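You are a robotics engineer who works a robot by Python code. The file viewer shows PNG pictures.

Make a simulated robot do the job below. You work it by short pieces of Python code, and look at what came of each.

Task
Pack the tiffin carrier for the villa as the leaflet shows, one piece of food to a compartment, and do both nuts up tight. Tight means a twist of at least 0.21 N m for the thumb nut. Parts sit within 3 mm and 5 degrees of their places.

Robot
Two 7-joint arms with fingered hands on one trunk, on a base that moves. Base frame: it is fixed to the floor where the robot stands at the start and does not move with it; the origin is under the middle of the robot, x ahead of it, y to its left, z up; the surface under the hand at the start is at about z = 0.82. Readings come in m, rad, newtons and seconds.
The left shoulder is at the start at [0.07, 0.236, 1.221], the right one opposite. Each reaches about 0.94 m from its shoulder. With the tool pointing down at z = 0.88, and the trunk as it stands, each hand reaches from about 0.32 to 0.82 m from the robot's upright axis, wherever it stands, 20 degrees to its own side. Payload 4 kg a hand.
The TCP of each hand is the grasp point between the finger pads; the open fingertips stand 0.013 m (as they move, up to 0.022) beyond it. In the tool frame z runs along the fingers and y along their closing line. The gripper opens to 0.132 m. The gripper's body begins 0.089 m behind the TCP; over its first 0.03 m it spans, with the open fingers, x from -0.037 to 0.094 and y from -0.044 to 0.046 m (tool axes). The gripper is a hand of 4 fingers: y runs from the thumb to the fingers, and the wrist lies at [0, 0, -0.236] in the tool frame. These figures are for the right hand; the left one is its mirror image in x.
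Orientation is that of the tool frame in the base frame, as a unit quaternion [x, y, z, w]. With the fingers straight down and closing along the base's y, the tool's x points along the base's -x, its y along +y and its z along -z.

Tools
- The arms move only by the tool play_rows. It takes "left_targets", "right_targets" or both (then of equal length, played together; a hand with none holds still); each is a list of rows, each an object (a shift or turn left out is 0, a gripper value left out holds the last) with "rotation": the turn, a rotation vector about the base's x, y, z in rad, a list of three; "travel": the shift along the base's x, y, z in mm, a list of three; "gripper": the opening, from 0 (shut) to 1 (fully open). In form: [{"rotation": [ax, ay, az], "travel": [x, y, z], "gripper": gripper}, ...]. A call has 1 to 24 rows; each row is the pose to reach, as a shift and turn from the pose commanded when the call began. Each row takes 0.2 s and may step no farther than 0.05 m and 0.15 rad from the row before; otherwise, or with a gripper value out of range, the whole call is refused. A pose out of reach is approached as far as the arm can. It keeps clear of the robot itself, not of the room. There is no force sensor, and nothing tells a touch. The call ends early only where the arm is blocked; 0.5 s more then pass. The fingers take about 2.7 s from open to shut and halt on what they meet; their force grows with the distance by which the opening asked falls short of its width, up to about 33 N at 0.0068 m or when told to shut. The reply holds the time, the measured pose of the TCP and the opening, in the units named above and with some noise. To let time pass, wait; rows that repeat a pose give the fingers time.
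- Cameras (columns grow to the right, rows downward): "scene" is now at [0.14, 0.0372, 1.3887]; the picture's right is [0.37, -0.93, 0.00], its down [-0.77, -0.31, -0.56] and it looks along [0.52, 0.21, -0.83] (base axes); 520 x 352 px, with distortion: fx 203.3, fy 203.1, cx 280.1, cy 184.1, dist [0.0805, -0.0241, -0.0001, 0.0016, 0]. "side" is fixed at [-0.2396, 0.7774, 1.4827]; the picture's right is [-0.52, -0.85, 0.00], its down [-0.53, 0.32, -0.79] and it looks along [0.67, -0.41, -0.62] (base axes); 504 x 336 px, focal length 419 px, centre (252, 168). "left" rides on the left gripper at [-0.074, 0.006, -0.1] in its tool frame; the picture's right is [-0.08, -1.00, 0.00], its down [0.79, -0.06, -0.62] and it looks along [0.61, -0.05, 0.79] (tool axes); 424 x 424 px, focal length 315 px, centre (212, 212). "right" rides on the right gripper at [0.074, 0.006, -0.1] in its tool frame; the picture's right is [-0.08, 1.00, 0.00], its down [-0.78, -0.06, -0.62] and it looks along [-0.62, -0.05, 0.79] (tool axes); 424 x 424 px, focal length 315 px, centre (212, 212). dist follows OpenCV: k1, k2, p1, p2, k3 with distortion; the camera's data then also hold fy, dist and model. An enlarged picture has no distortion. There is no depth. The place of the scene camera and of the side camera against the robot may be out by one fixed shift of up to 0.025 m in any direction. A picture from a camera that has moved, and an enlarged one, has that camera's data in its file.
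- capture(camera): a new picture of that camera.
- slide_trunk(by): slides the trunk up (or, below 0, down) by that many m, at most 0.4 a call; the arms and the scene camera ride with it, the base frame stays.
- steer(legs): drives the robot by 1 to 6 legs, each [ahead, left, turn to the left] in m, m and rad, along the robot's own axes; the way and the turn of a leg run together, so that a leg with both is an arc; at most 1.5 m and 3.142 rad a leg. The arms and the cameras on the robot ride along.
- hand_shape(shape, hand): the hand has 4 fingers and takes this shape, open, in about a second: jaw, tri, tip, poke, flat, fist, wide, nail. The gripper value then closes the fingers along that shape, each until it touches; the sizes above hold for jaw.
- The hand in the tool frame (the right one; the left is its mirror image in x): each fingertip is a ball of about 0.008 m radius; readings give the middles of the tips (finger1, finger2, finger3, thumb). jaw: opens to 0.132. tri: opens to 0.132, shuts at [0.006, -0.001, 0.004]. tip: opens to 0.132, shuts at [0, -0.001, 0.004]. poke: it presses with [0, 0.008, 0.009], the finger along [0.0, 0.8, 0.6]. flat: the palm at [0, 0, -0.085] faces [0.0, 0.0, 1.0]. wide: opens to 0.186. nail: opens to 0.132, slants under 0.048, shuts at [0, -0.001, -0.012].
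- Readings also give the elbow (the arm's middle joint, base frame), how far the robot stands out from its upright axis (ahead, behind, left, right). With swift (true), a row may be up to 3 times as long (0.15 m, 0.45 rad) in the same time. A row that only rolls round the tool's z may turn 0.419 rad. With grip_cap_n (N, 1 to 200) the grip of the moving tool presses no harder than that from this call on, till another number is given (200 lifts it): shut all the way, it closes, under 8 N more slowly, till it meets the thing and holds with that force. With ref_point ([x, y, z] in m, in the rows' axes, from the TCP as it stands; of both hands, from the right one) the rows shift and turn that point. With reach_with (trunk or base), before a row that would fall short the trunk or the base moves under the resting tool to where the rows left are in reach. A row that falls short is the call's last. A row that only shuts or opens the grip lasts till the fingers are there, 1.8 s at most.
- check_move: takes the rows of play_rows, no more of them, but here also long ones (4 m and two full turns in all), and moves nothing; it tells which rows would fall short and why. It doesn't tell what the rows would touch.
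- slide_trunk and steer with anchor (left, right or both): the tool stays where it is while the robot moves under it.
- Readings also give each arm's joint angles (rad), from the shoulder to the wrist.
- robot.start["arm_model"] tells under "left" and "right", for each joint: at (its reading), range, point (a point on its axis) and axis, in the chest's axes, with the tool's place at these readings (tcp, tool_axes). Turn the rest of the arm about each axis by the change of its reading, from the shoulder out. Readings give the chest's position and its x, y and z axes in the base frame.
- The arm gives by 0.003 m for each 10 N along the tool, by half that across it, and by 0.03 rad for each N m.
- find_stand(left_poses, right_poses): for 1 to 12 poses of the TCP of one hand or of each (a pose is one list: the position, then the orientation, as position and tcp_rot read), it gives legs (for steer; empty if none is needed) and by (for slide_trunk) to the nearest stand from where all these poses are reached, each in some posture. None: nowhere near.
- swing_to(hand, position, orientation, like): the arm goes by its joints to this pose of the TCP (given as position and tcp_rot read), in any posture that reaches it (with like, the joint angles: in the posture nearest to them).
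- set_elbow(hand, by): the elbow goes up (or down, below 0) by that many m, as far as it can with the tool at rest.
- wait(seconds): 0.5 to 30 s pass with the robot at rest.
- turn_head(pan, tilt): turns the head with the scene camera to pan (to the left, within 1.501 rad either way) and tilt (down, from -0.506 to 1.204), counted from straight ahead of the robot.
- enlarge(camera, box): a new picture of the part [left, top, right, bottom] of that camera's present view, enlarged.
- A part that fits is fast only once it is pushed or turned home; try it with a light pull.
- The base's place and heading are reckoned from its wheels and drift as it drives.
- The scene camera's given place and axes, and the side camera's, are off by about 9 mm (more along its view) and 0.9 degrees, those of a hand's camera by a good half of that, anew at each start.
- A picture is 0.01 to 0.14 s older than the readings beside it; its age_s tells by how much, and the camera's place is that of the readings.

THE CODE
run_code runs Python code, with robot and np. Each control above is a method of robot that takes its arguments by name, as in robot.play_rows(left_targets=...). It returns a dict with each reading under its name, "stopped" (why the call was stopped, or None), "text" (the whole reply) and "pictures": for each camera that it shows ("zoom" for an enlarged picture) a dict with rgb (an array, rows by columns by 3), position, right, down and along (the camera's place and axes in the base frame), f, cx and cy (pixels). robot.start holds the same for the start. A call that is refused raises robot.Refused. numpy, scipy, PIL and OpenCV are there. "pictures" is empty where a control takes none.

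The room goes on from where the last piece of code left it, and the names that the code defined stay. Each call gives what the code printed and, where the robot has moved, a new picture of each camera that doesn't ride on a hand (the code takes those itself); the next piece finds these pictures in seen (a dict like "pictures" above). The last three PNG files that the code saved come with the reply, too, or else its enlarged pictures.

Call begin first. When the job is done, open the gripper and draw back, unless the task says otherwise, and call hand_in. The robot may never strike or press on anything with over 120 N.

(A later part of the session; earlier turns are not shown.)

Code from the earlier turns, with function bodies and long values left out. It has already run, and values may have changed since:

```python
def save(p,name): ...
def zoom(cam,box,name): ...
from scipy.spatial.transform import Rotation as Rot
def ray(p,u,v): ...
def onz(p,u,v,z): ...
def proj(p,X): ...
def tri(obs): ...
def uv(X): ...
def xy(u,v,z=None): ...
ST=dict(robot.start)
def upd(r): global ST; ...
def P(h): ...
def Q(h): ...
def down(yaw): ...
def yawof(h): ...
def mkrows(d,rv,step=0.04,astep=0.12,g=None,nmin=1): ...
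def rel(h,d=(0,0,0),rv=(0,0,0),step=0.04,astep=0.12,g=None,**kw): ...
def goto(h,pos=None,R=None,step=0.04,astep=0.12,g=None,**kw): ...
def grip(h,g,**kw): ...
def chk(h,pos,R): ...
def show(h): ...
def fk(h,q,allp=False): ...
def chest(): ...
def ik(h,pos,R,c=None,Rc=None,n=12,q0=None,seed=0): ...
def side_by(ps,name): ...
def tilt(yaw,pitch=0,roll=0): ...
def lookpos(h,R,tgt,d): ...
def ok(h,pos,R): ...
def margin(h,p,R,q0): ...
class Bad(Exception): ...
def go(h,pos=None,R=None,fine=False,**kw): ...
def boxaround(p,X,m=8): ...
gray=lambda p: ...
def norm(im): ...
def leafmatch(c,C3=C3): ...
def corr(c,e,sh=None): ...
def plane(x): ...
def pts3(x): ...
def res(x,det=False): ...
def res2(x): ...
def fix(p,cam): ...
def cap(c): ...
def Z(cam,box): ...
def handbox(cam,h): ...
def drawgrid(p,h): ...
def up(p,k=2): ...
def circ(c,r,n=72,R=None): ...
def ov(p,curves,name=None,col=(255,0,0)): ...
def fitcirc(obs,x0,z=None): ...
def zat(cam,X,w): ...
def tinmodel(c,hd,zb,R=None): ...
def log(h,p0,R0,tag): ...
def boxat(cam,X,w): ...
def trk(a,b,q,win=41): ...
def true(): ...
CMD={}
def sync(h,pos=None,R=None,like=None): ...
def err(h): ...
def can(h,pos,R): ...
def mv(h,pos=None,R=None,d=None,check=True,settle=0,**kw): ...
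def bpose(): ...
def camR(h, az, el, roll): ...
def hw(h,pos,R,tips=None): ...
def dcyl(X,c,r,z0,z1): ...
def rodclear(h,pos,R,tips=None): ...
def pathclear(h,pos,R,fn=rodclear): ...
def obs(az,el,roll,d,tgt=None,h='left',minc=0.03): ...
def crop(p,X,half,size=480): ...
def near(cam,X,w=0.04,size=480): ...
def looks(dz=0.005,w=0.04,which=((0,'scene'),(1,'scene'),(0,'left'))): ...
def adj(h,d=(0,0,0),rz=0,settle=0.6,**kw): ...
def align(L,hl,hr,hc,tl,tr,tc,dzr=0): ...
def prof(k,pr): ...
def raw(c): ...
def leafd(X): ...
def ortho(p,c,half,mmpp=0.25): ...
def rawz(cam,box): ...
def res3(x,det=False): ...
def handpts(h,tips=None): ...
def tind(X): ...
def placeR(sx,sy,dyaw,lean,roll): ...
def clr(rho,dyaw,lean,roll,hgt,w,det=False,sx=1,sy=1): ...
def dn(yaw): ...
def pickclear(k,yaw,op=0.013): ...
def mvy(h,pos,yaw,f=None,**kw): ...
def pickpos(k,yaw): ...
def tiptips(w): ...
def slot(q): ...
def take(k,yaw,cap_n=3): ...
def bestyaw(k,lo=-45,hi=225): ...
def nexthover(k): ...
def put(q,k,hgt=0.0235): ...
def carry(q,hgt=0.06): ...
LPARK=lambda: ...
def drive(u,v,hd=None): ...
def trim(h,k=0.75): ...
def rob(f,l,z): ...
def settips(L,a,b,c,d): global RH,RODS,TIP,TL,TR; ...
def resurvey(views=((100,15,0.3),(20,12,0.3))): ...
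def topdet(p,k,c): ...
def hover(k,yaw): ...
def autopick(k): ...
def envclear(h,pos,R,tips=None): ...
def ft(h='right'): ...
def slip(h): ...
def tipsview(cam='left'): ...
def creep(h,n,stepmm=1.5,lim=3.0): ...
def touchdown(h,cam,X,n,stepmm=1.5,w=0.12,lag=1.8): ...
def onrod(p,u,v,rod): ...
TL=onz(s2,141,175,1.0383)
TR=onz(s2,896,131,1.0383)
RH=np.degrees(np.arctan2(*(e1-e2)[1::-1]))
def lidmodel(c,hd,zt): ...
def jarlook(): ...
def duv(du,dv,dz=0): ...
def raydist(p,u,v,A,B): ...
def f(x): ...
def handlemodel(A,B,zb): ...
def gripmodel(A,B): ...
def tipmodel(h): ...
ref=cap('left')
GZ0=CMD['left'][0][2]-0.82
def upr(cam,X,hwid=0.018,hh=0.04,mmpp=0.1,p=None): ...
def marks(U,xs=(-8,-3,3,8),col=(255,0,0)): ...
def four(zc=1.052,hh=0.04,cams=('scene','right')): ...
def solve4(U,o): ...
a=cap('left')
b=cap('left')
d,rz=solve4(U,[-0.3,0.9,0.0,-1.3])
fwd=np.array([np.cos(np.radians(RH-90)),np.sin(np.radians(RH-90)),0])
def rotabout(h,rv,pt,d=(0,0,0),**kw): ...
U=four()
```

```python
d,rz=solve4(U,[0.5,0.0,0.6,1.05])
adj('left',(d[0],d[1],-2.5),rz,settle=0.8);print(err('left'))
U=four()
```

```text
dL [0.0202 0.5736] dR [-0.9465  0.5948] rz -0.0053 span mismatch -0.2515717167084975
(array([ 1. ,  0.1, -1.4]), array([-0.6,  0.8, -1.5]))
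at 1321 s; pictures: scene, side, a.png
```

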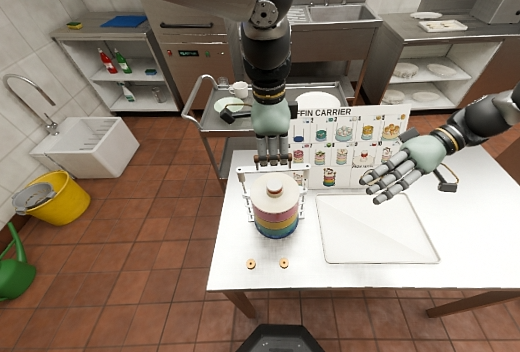

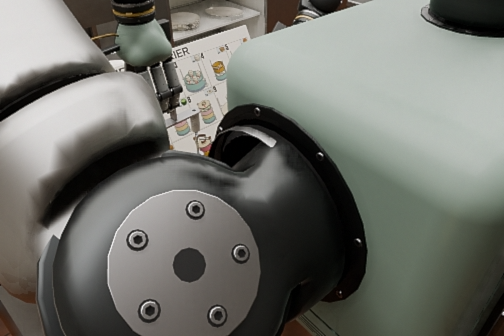

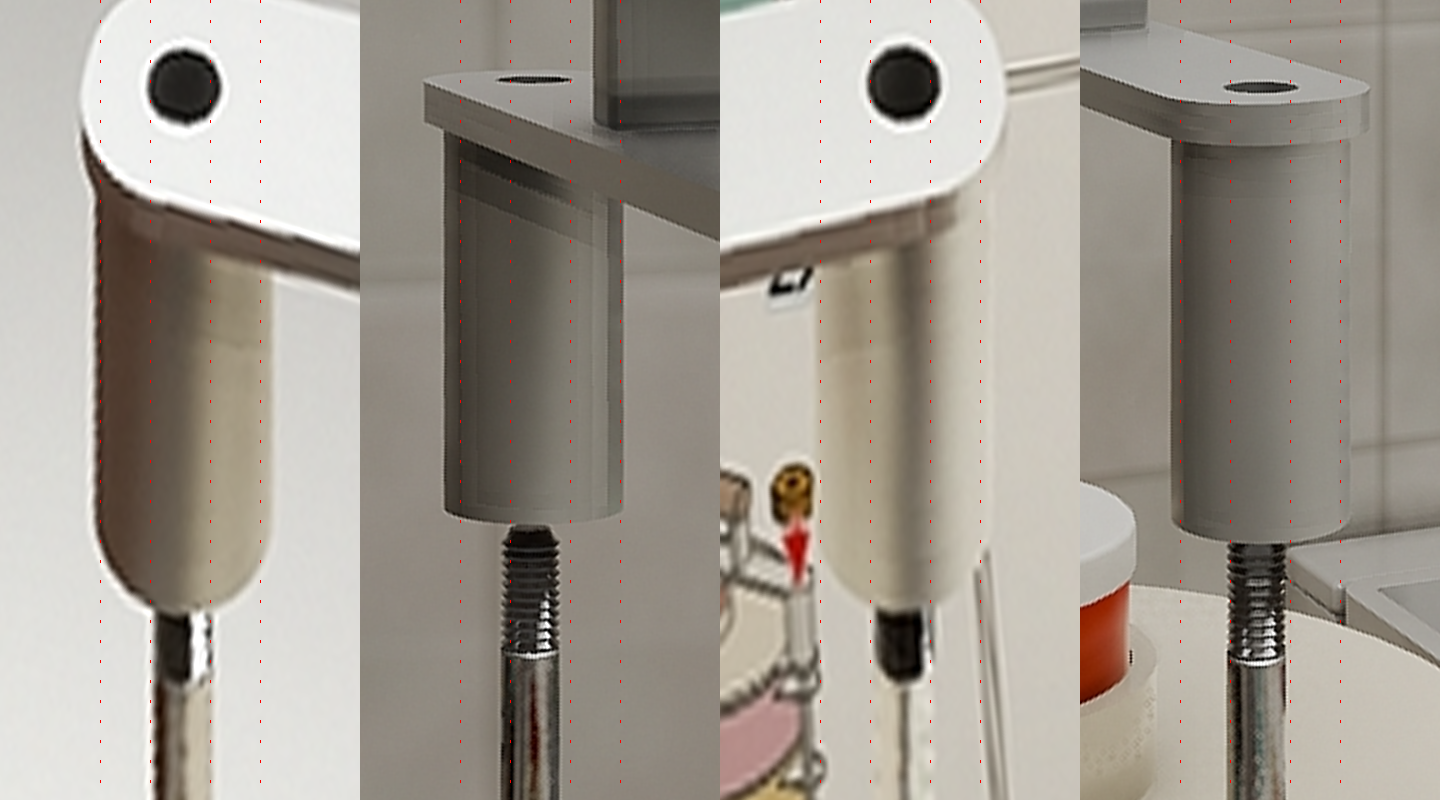

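```python
from scipy import ndimage as ndi
def holez(T,zexp):
    u=upr('scene',np.r_[T[:2],zexp],hwid=0.009,hh=0.009,mmpp=0.1)
    g=u['rgb'].astype(float).mean(2);m=g<110;lab,n=ndi.label(m)
    if n==0: return None
    best=None
    for k in range(1,n+1):
        yy,xx=np.nonzero(lab==k)
        if len(yy)<1500: continue
        dd=np.hypot(xx.mean()-90,yy.mean()-90)
        if best is None or dd<best[0]: best=(dd,u['gx'][0]+xx.mean()*1e-4,zexp+u['gz'][0]-yy.mean()*1e-4)
    return None if best is None else (round(best[1]*1000,1),round(best[2],4))
zl=zr=1.0835
print(holez(TL,zl),holez(TR,zr))
adj('left',(-0.25,0.1,0),settle=0.5,check=False)
def hdown(n,st):
    global zl,zr
    for i in range(n):
        adj('left',(0,0,-st),settle=0.5,check=False)
        a,b=holez(TL,zl-st/1000),holez(TR,zr-st/1000)
        if a is None or b is None: print('lost',a,b);return
        print(round(CMD['left'][0][2],4),a,b,'moved',round((zl-a[1])*1000,1),round((zr-b[1])*1000,1),err('left')[0])
        zl,zr=a[1],b[1]
        if max(zl,zr)-(CMD['left'][0][2]-OFF)>0.0022: print('held up');return
OFF=CMD['left'][0][2]-1.0835
hdown(7,1.5)
U=four(1.04)
```

```text
(np.float64(0.4), np.float64(1.0832)) (np.float64(0.4), np.float64(1.0836))
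1.1253 (np.float64(-0.1), np.float64(1.082)) (np.float64(-0.5), np.float64(1.0837)) moved 1.5 -0.2 [ 1.3  0.8 -0.6]
1.1238 (np.float64(0.3), np.float64(1.0805)) (np.float64(0.1), np.float64(1.0826)) moved 1.5 1.1 [ 0.6  0.5 -0.9]
1.1223 (np.float64(0.5), np.float64(1.0798)) (np.float64(0.3), np.float64(1.0813)) moved 0.7 1.3 [0.  0.7 0.1]
held up
at 1325 s; pictures: scene, side, a.png
```

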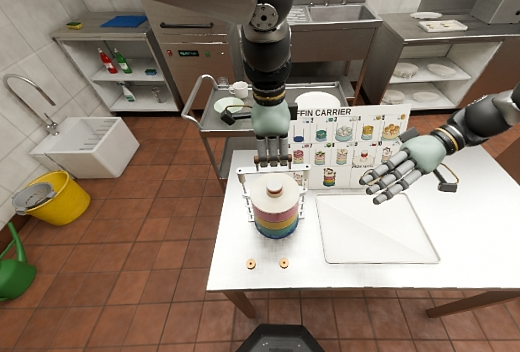

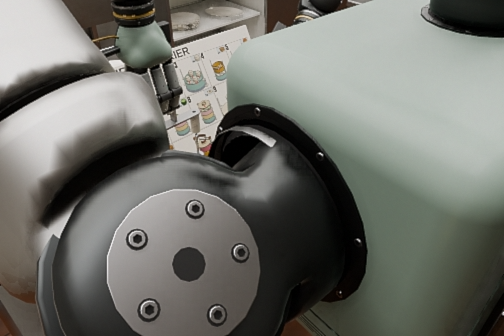

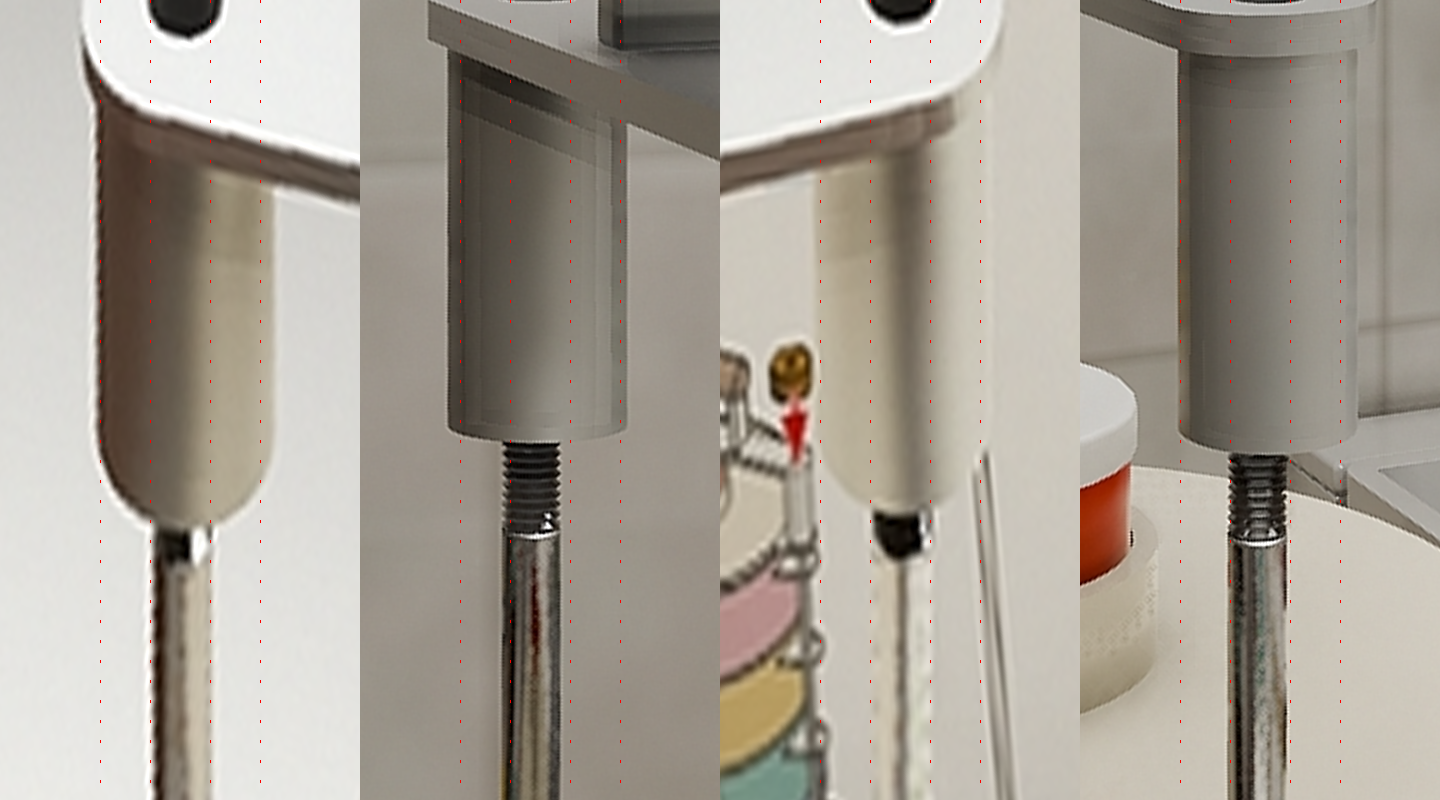

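```python
d,rz=solve4(U,[0.3,0.7,0.1,1.05])
adj('left',(d[0],d[1],0),settle=0.5,check=False)
a,b=holez(TL,zl),holez(TR,zr);print(a,b);zl,zr=a[1],b[1];OFF=CMD['left'][0][2]-(zl+zr)/2
hdown(5,1.5)
U=four(1.04)
```

```text
dL [-0.7013 -0.0257] dR [-1.0536  0.0942] rz -0.0018 span mismatch -0.20057878233956455
(np.float64(0.5), np.float64(1.0781)) (np.float64(0.7), np.float64(1.0805))
1.1208 (np.float64(-0.2), np.float64(1.0766)) (np.float64(0.2), np.float64(1.0786)) moved 1.5 1.9 [0.2 1.  0. ]
1.1193 (np.float64(0.1), np.float64(1.0743)) (np.float64(0.6), np.float64(1.0765)) moved 2.3 2.1 [-0.8 -0.3  0.1]
1.1178 (np.float64(0.4), np.float64(1.0734)) (np.float64(0.6), np.float64(1.0756)) moved 0.9 0.9 [-0.1  0.7  0.2]
1.1163 (np.float64(0.5), np.float64(1.0708)) (np.float64(1.0), np.float64(1.0726)) moved 2.6 3.0 [ 0.6  0.2 -0.4]
1.1148 (np.float64(-0.1), np.float64(1.0706)) (np.float64(0.3), np.float64(1.0722)) moved 0.2 0.4 [-1.   1.5  0.6]
at 1331 s; pictures: scene, side, a.png
```

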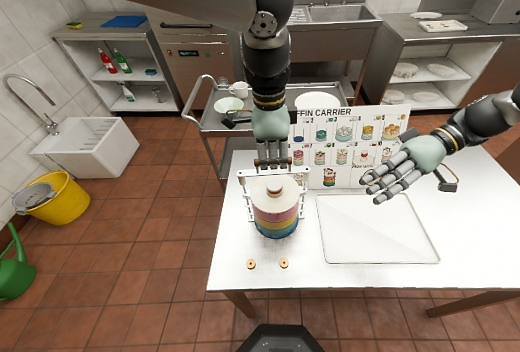

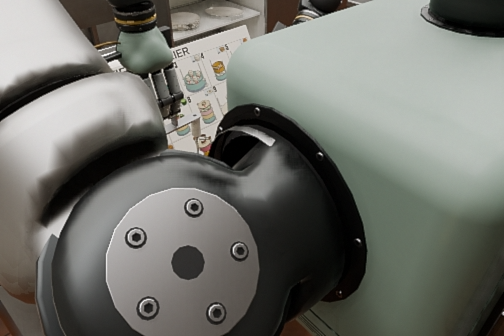

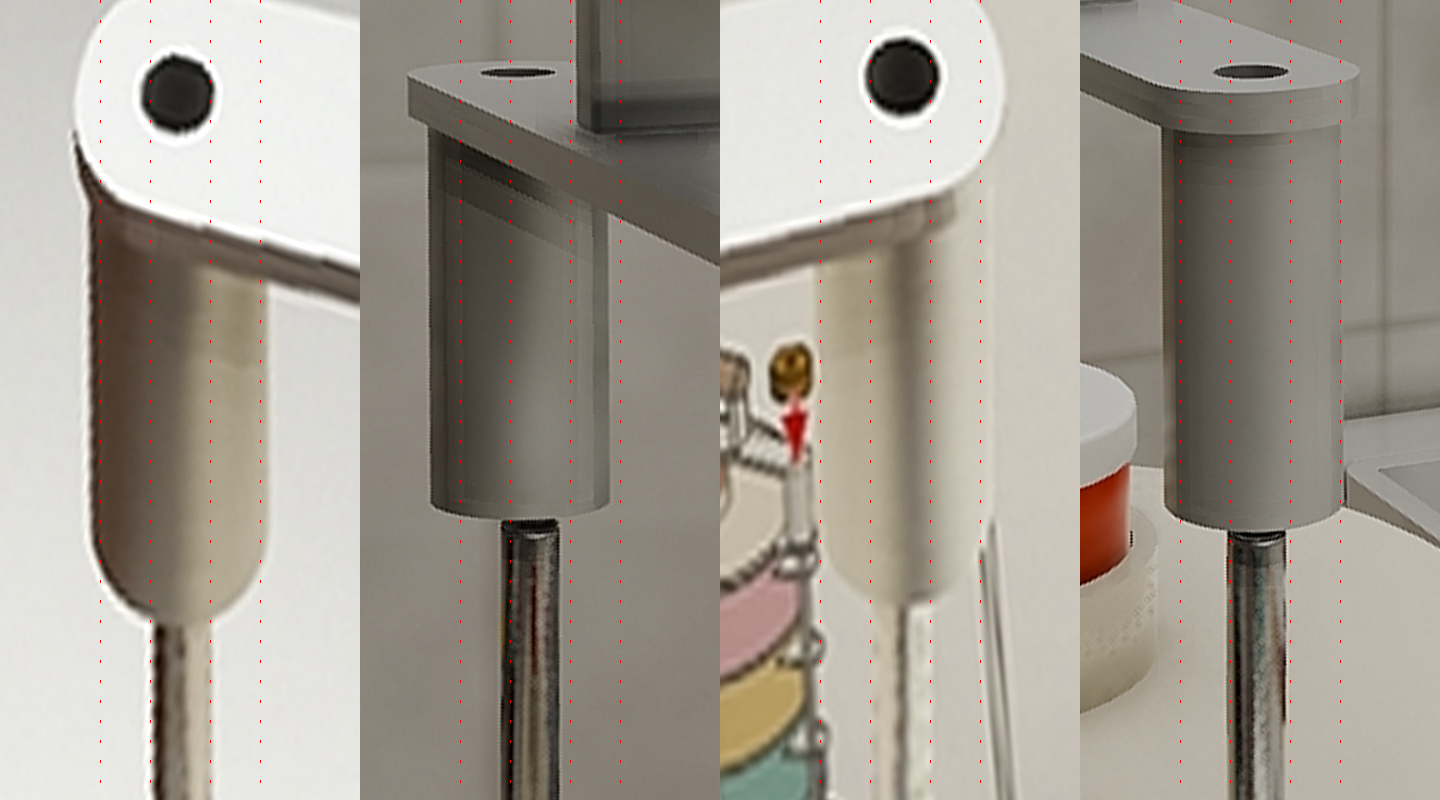

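```python
d,rz=solve4(U,[-0.2,-1.1,0.2,-0.4])
adj('left',(d[0],d[1],0),rz*0.8,settle=0.5,check=False)
U=four(1.04);Ua=U
a,b=holez(TL,zl),holez(TR,zr);print(a,b);zl,zr=a[1],b[1];OFF=CMD['left'][0][2]-(zl+zr)/2
```

```text
dL [1.113  0.3519] dR [0.4524 0.2025] rz -0.0039 span mismatch -0.01284239271123163
(np.float64(0.3), np.float64(1.0705)) (np.float64(0.5), np.float64(1.0727))
at 1332 s; pictures: scene, side, a.png
```

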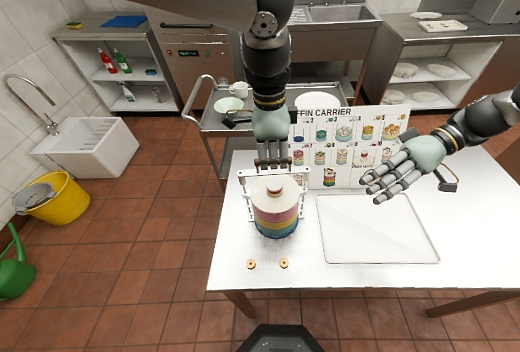

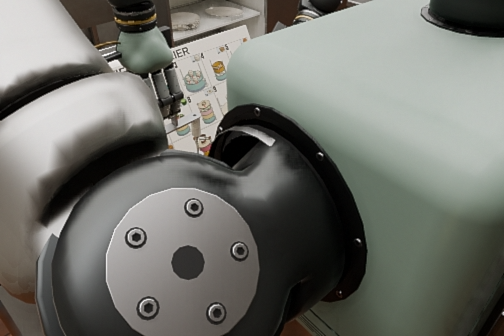

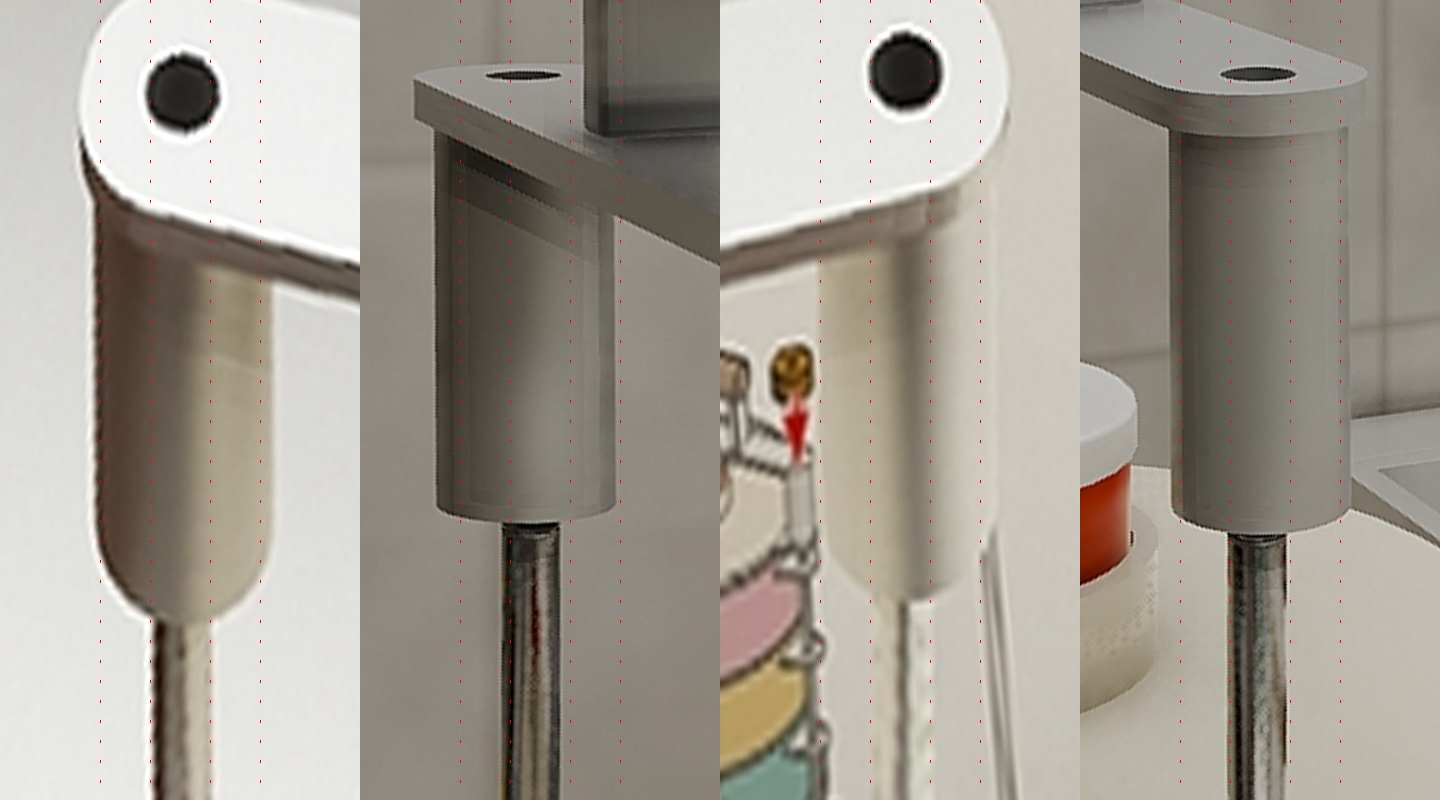

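```python
d,rz=solve4(U,[0.3,-0.5,0.6,0.4])
adj('left',(d[0],d[1],0),rz*0.5,settle=0.5,check=False)
OFF-=0.001
hdown(6,1.5)
U=four(1.03)
```

```text
dL [0.5217 0.6084] dR [-0.281   0.5985] rz -0.0045 span mismatch -0.1822300595030277
1.1133 (np.float64(-0.0), np.float64(1.0712)) (np.float64(-0.2), np.float64(1.073)) moved -0.7 -0.3 [ 0.1 -0.3  1.2]
1.1118 (np.float64(0.3), np.float64(1.0695)) (np.float64(-0.0), np.float64(1.071)) moved 1.7 2.0 [-0.3  0.  -0.2]
1.1103 (np.float64(0.4), np.float64(1.0681)) (np.float64(0.2), np.float64(1.0705)) moved 1.4 0.5 [-0.  -0.3  1.6]
held up
at 1336 s; pictures: scene, side, a.png
```

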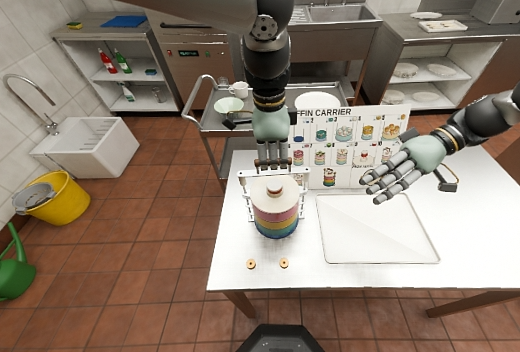

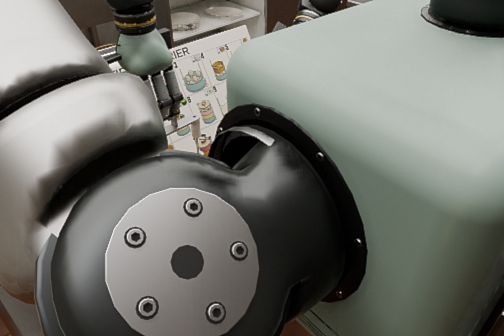

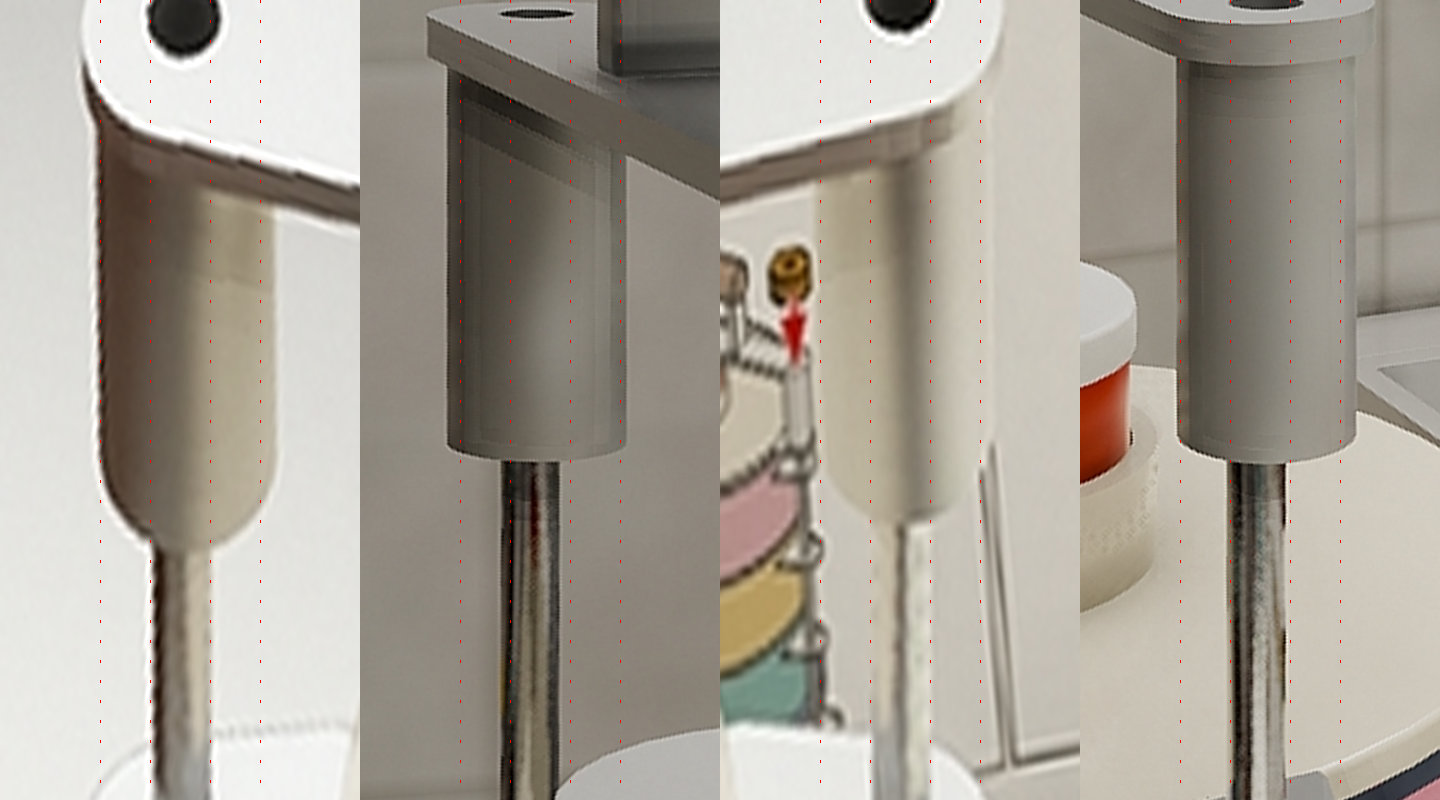

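```python
d,rz=solve4(U,[0.5,0.6,0.3,0.95])
adj('left',(d[0]*0.7,d[1]*0.7,0),settle=0.5,check=False)
a,b=holez(TL,zl),holez(TR,zr);print(a,b);zl,zr=a[1],b[1];OFF=CMD['left'][0][2]-max(zl,zr)
hdown(3,1.5)
U=four(1.03)
```

```text
dL [-0.5913  0.257 ] dR [-0.9082  0.2955] rz -0.0017 span mismatch -0.11312111031572052
(np.float64(-0.3), np.float64(1.0674)) (np.float64(-0.4), np.float64(1.0704))
1.1088 (np.float64(-0.4), np.float64(1.0643)) (np.float64(-0.7), np.float64(1.0704)) moved 3.1 0.0 [1.2 1.2 1.1]
1.1073 (np.float64(-0.8), np.float64(1.0624)) (np.float64(-0.6), np.float64(1.0699)) moved 1.9 0.5 [-0.5  1.6  1.7]
held up
at 1339 s; pictures: scene, side, a.png
```

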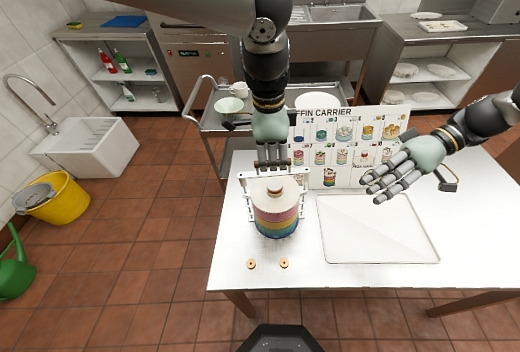

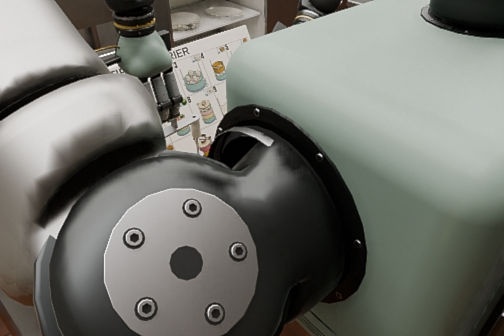

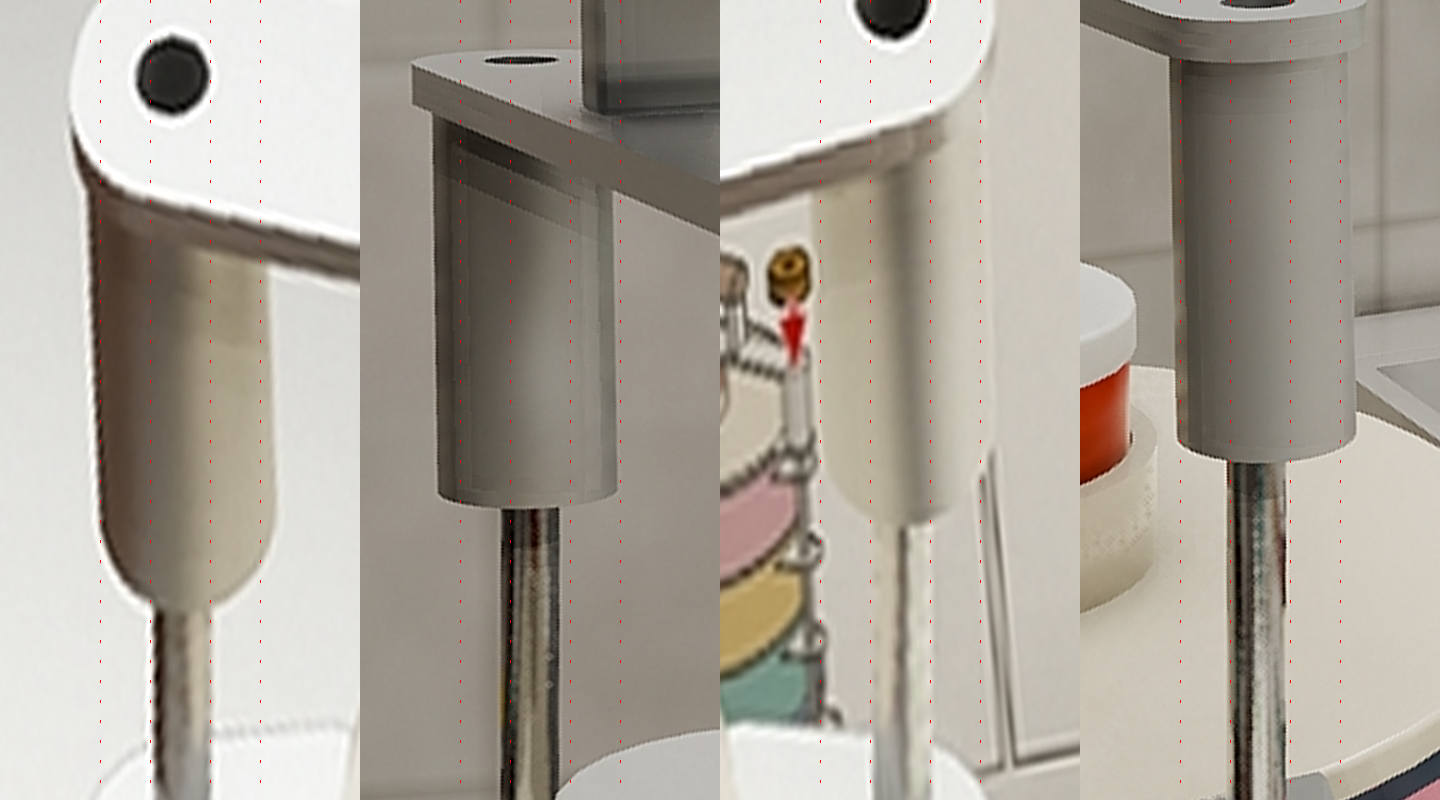

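```python
adj('left',(0,0,4.5),settle=0.7,check=False);print(err('left'),ft('left'))
U=four(1.035)
```

```text
(array([-0.5,  0.2,  1.3]), array([ 3.7, -0. ,  3.9])) [[15.0, 5.0], [15.0, 5.0], [16.0, 5.0], [-16.0, 2.0]]
at 1340 s; pictures: scene, side, a.png
```

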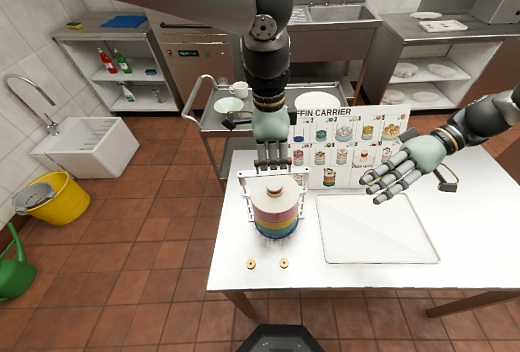

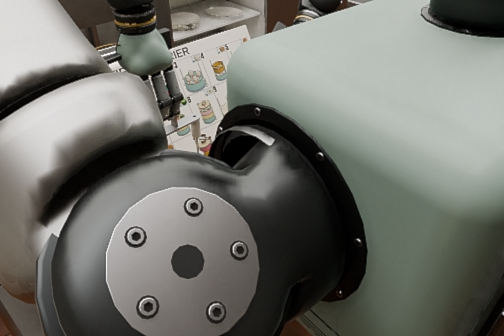

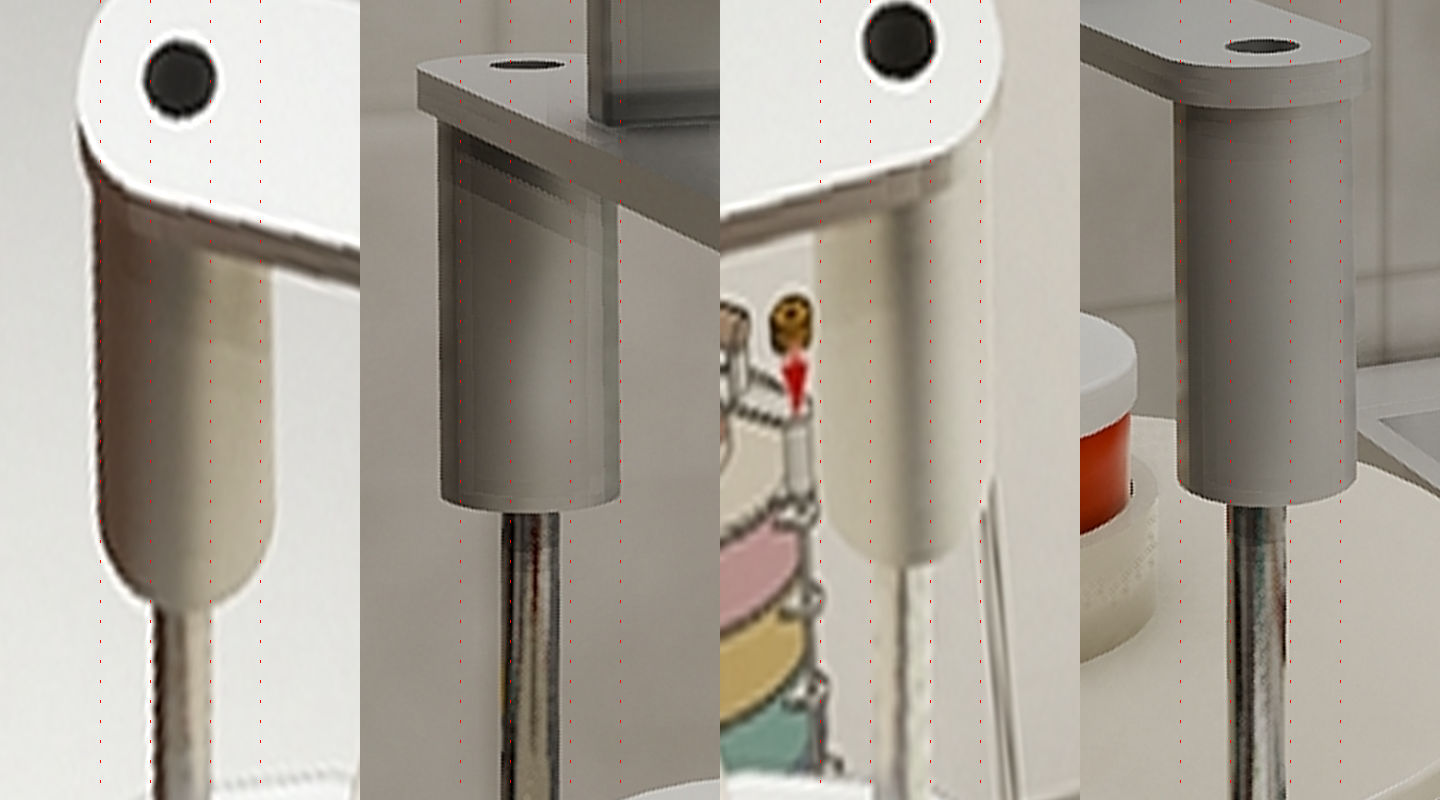

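```python
d,rz=solve4(U,[0.4,0.0,0.4,0.95])
adj('left',(d[0],d[1],0.6),rz-0.004,settle=0.7,check=False);print(err('left'),ft('left'))
U=four(1.035)
```

```text
dL [0.0161 0.459 ] dR [-0.887   0.3949] rz -0.0051 span mismatch -0.15362485966981546
(array([ 1.4,  0.1, -0.3]), array([3.4, 2.7, 7.3])) [[15.0, 5.0], [15.0, 5.0], [16.0, 5.0], [-16.0, 2.0]]
at 1341 s; pictures: scene, side, a.png
```

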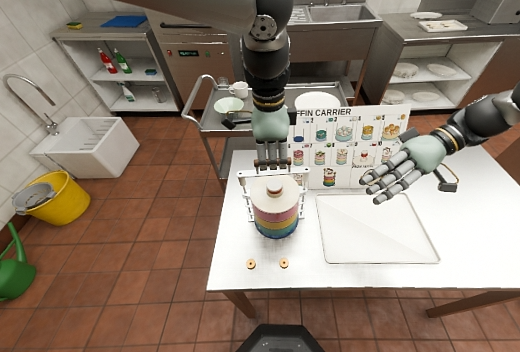

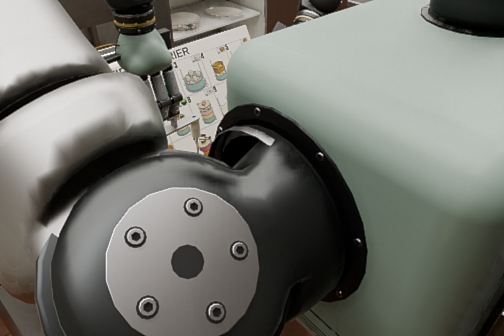

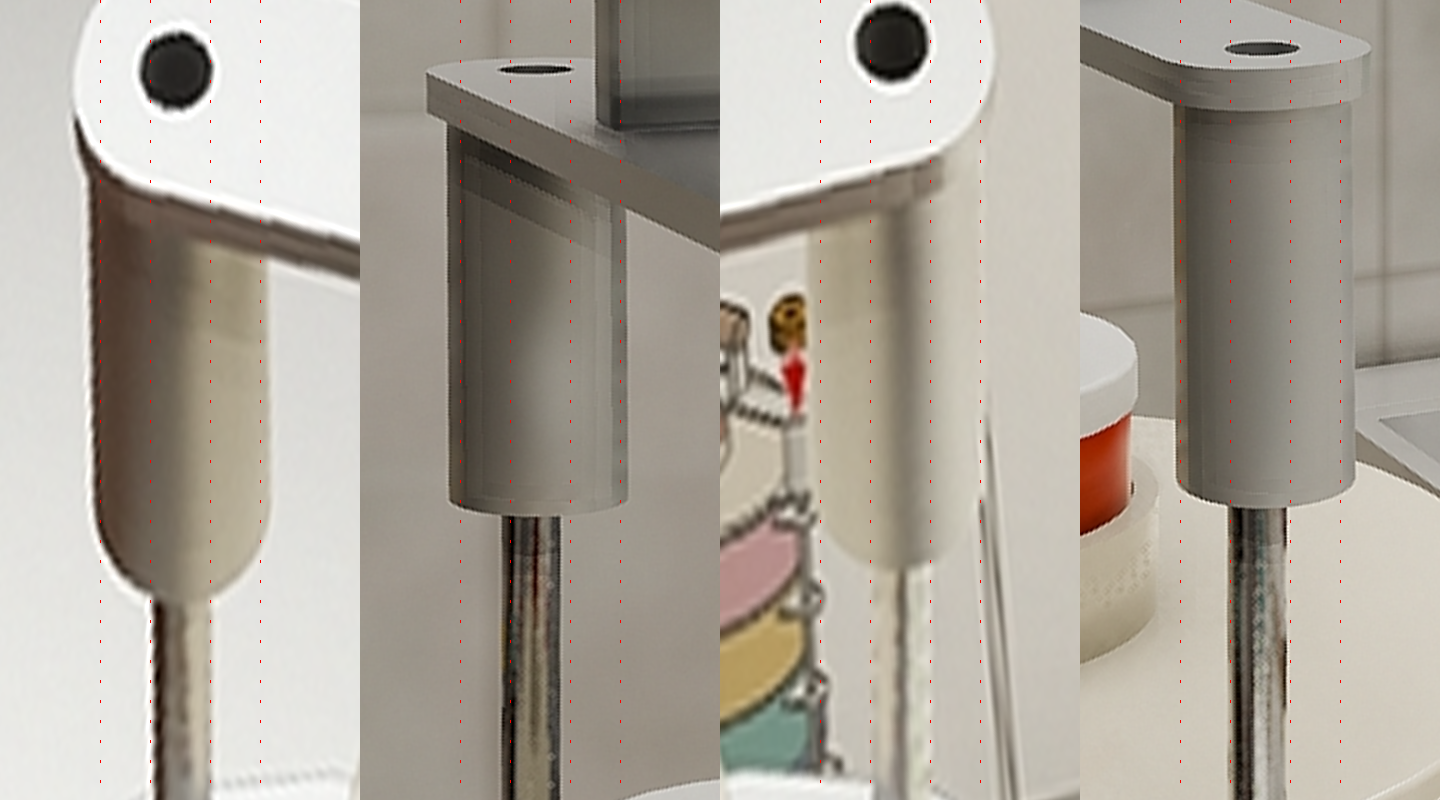

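```python
d,rz=solve4(U,[0.0,0.8,-0.2,0.8])
adj('left',(d[0],d[1],0.0),settle=0.7,check=False);print(err('left'),ft('left'))
U=four(1.035)
```

```text
dL [-0.8153 -0.4227] dR [-0.8619 -0.2048] rz 0.0 span mismatch -0.2227463246169018
(array([ 1.9, -0.2,  0.1]), array([5. , 1.5, 7.3])) [[15.0, 5.0], [16.0, 3.0], [16.0, 5.0], [-16.0, 2.0]]
at 1343 s; pictures: scene, side, a.png
```

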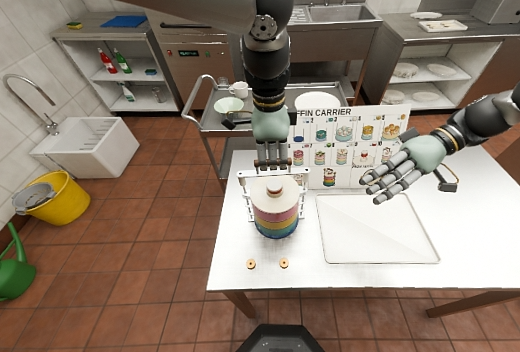

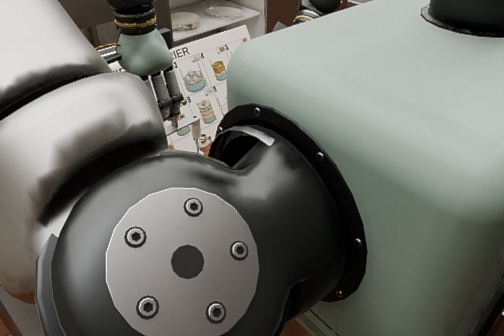

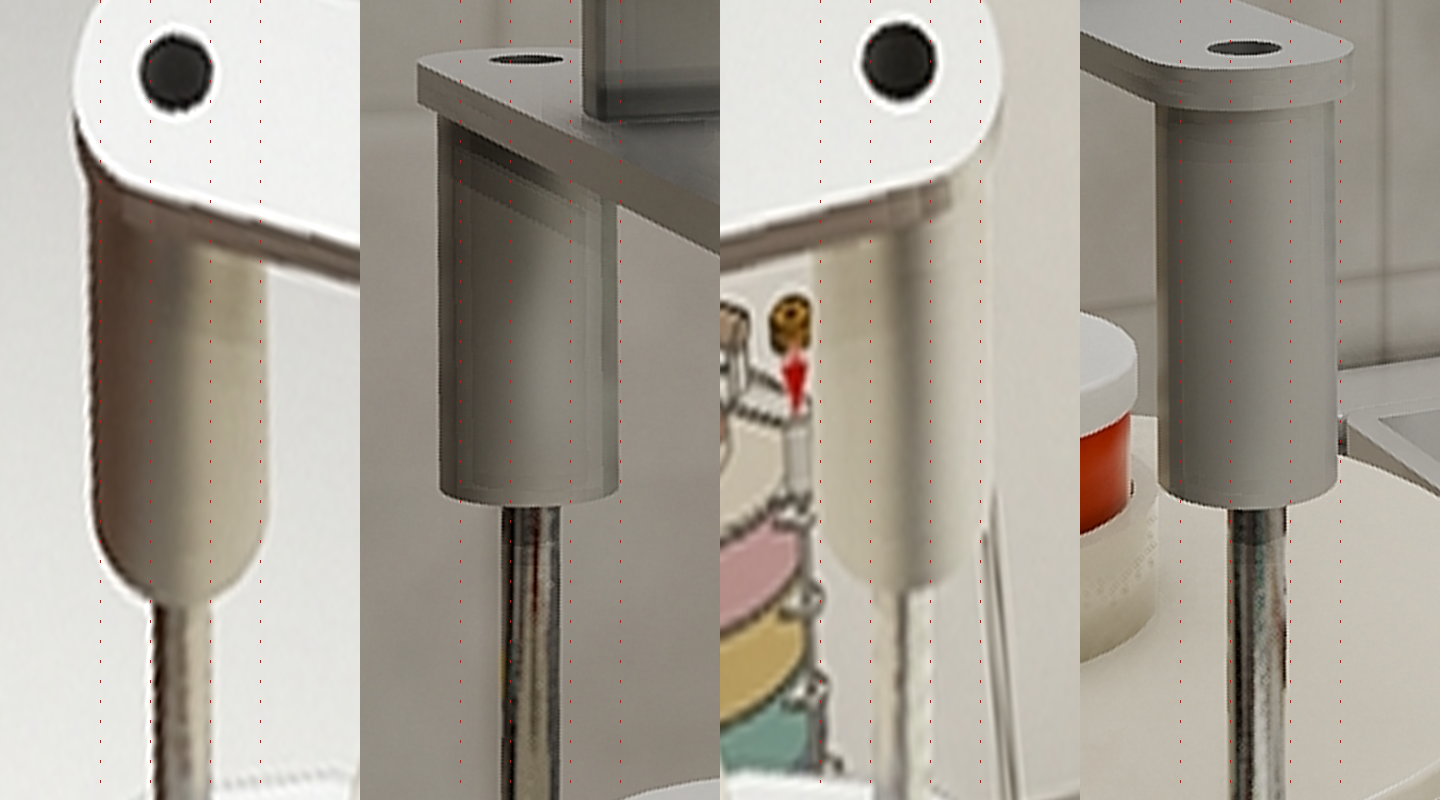

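```python
adj('left',(0.45*fwd[0],0.45*fwd[1],-0.5),0.003,settle=0.5,check=False);print(err('left'))
print(holez(TL,1.068),holez(TR,1.069))
adj('left',(0,0,-1.5),settle=0.7,check=False);print(err('left'),ft('left'))
U=four(1.035)
```

```text
(array([ 1.8, -0.4,  0.4]), array([5. , 1.5, 4.3]))
(np.float64(-0.1), np.float64(1.0678)) (np.float64(0.2), np.float64(1.0689))
(array([-0.8,  0.1,  0.1]), array([5. , 1.5, 4.3])) [[15.0, 5.0], [16.0, 3.0], [16.0, 5.0], [-16.0, 2.0]]
at 1345 s; pictures: scene, side, a.png
```

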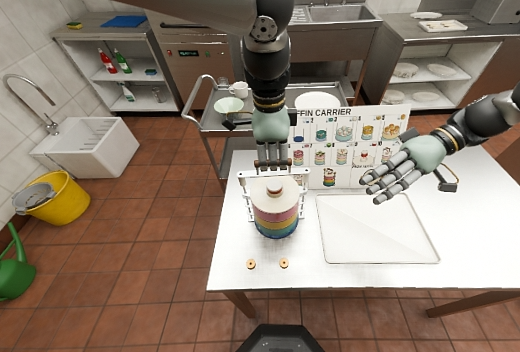

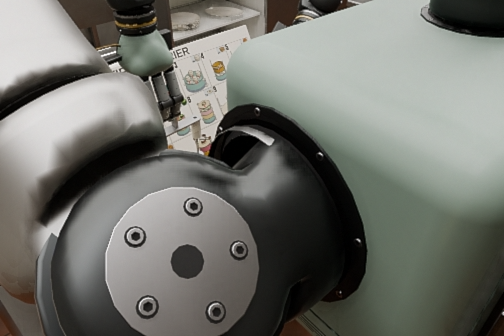

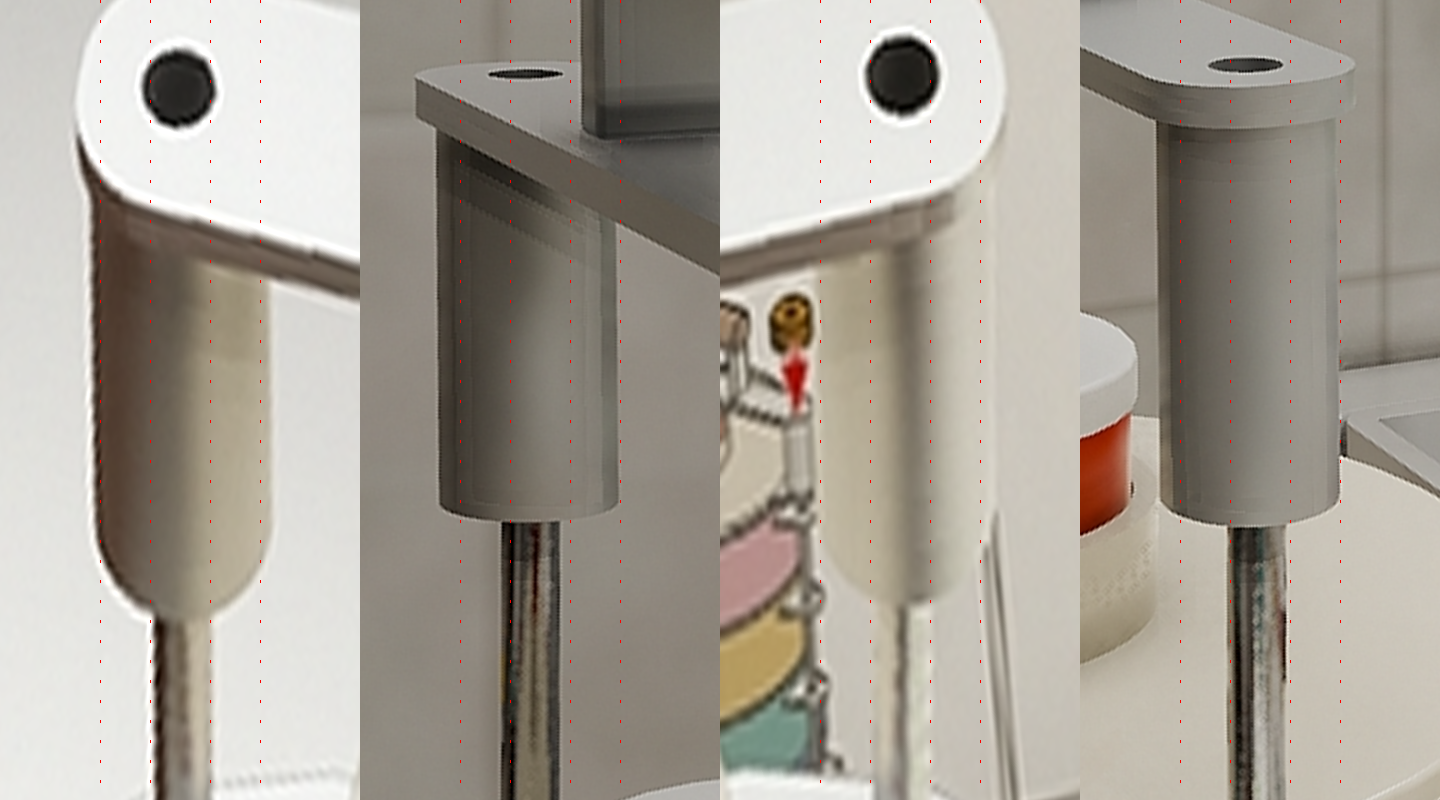

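```python
adj('left',(0.3*fwd[0]-0.05,0.3*fwd[1]+0.2,-1.5),settle=0.5,check=False)
a,b=holez(TL,1.065),holez(TR,1.066);print(a,b);zl,zr=a[1],b[1];OFF=CMD['left'][0][2]-max(zl,zr)
hdown(9,2.5)
U=four(1.015)
```

```text
(np.float64(-0.8), np.float64(1.0657)) (np.float64(-0.5), np.float64(1.0661))
1.1064 (np.float64(-0.5), np.float64(1.0622)) (np.float64(-0.2), np.float64(1.0626)) moved 3.5 3.5 [ 0.9  0.  -1.5]
1.1039 (np.float64(-0.2), np.float64(1.0602)) (np.float64(-0.0), np.float64(1.0607)) moved 2.0 1.9 [0.2 0.8 0.7]
1.1014 (np.float64(-0.1), np.float64(1.0574)) (np.float64(0.3), np.float64(1.0581)) moved 2.8 2.6 [-0.6 -1.3  0. ]
1.0989 (np.float64(-0.5), np.float64(1.0543)) (np.float64(0.1), np.float64(1.0552)) moved 3.1 2.9 [0.3 0.3 0.8]
1.0964 (np.float64(-0.2), np.float64(1.0524)) (np.float64(0.3), np.float64(1.053)) moved 1.9 2.2 [-0.4 -1.5  0.3]
1.0939 (np.float64(0.1), np.float64(1.0505)) (np.float64(0.5), np.float64(1.0511)) moved 1.9 1.9 [ 0.1 -1.5  0.8]
1.0914 (np.float64(0.4), np.float64(1.0491)) (np.float64(0.5), np.float64(1.0497)) moved 1.4 1.4 [ 1.1 -0.3  0.5]
1.0889 (np.float64(-0.4), np.float64(1.0456)) (np.float64(-0.0), np.float64(1.0462)) moved 3.5 3.5 [ 0.4 -0.9  0.8]
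1.0864 (np.float64(-0.2), np.float64(1.0435)) (np.float64(-0.1), np.float64(1.0441)) moved 2.1 2.1 [ 0.1 -0.8 -0.2]
at 1355 s; pictures: scene, side, a.png
```

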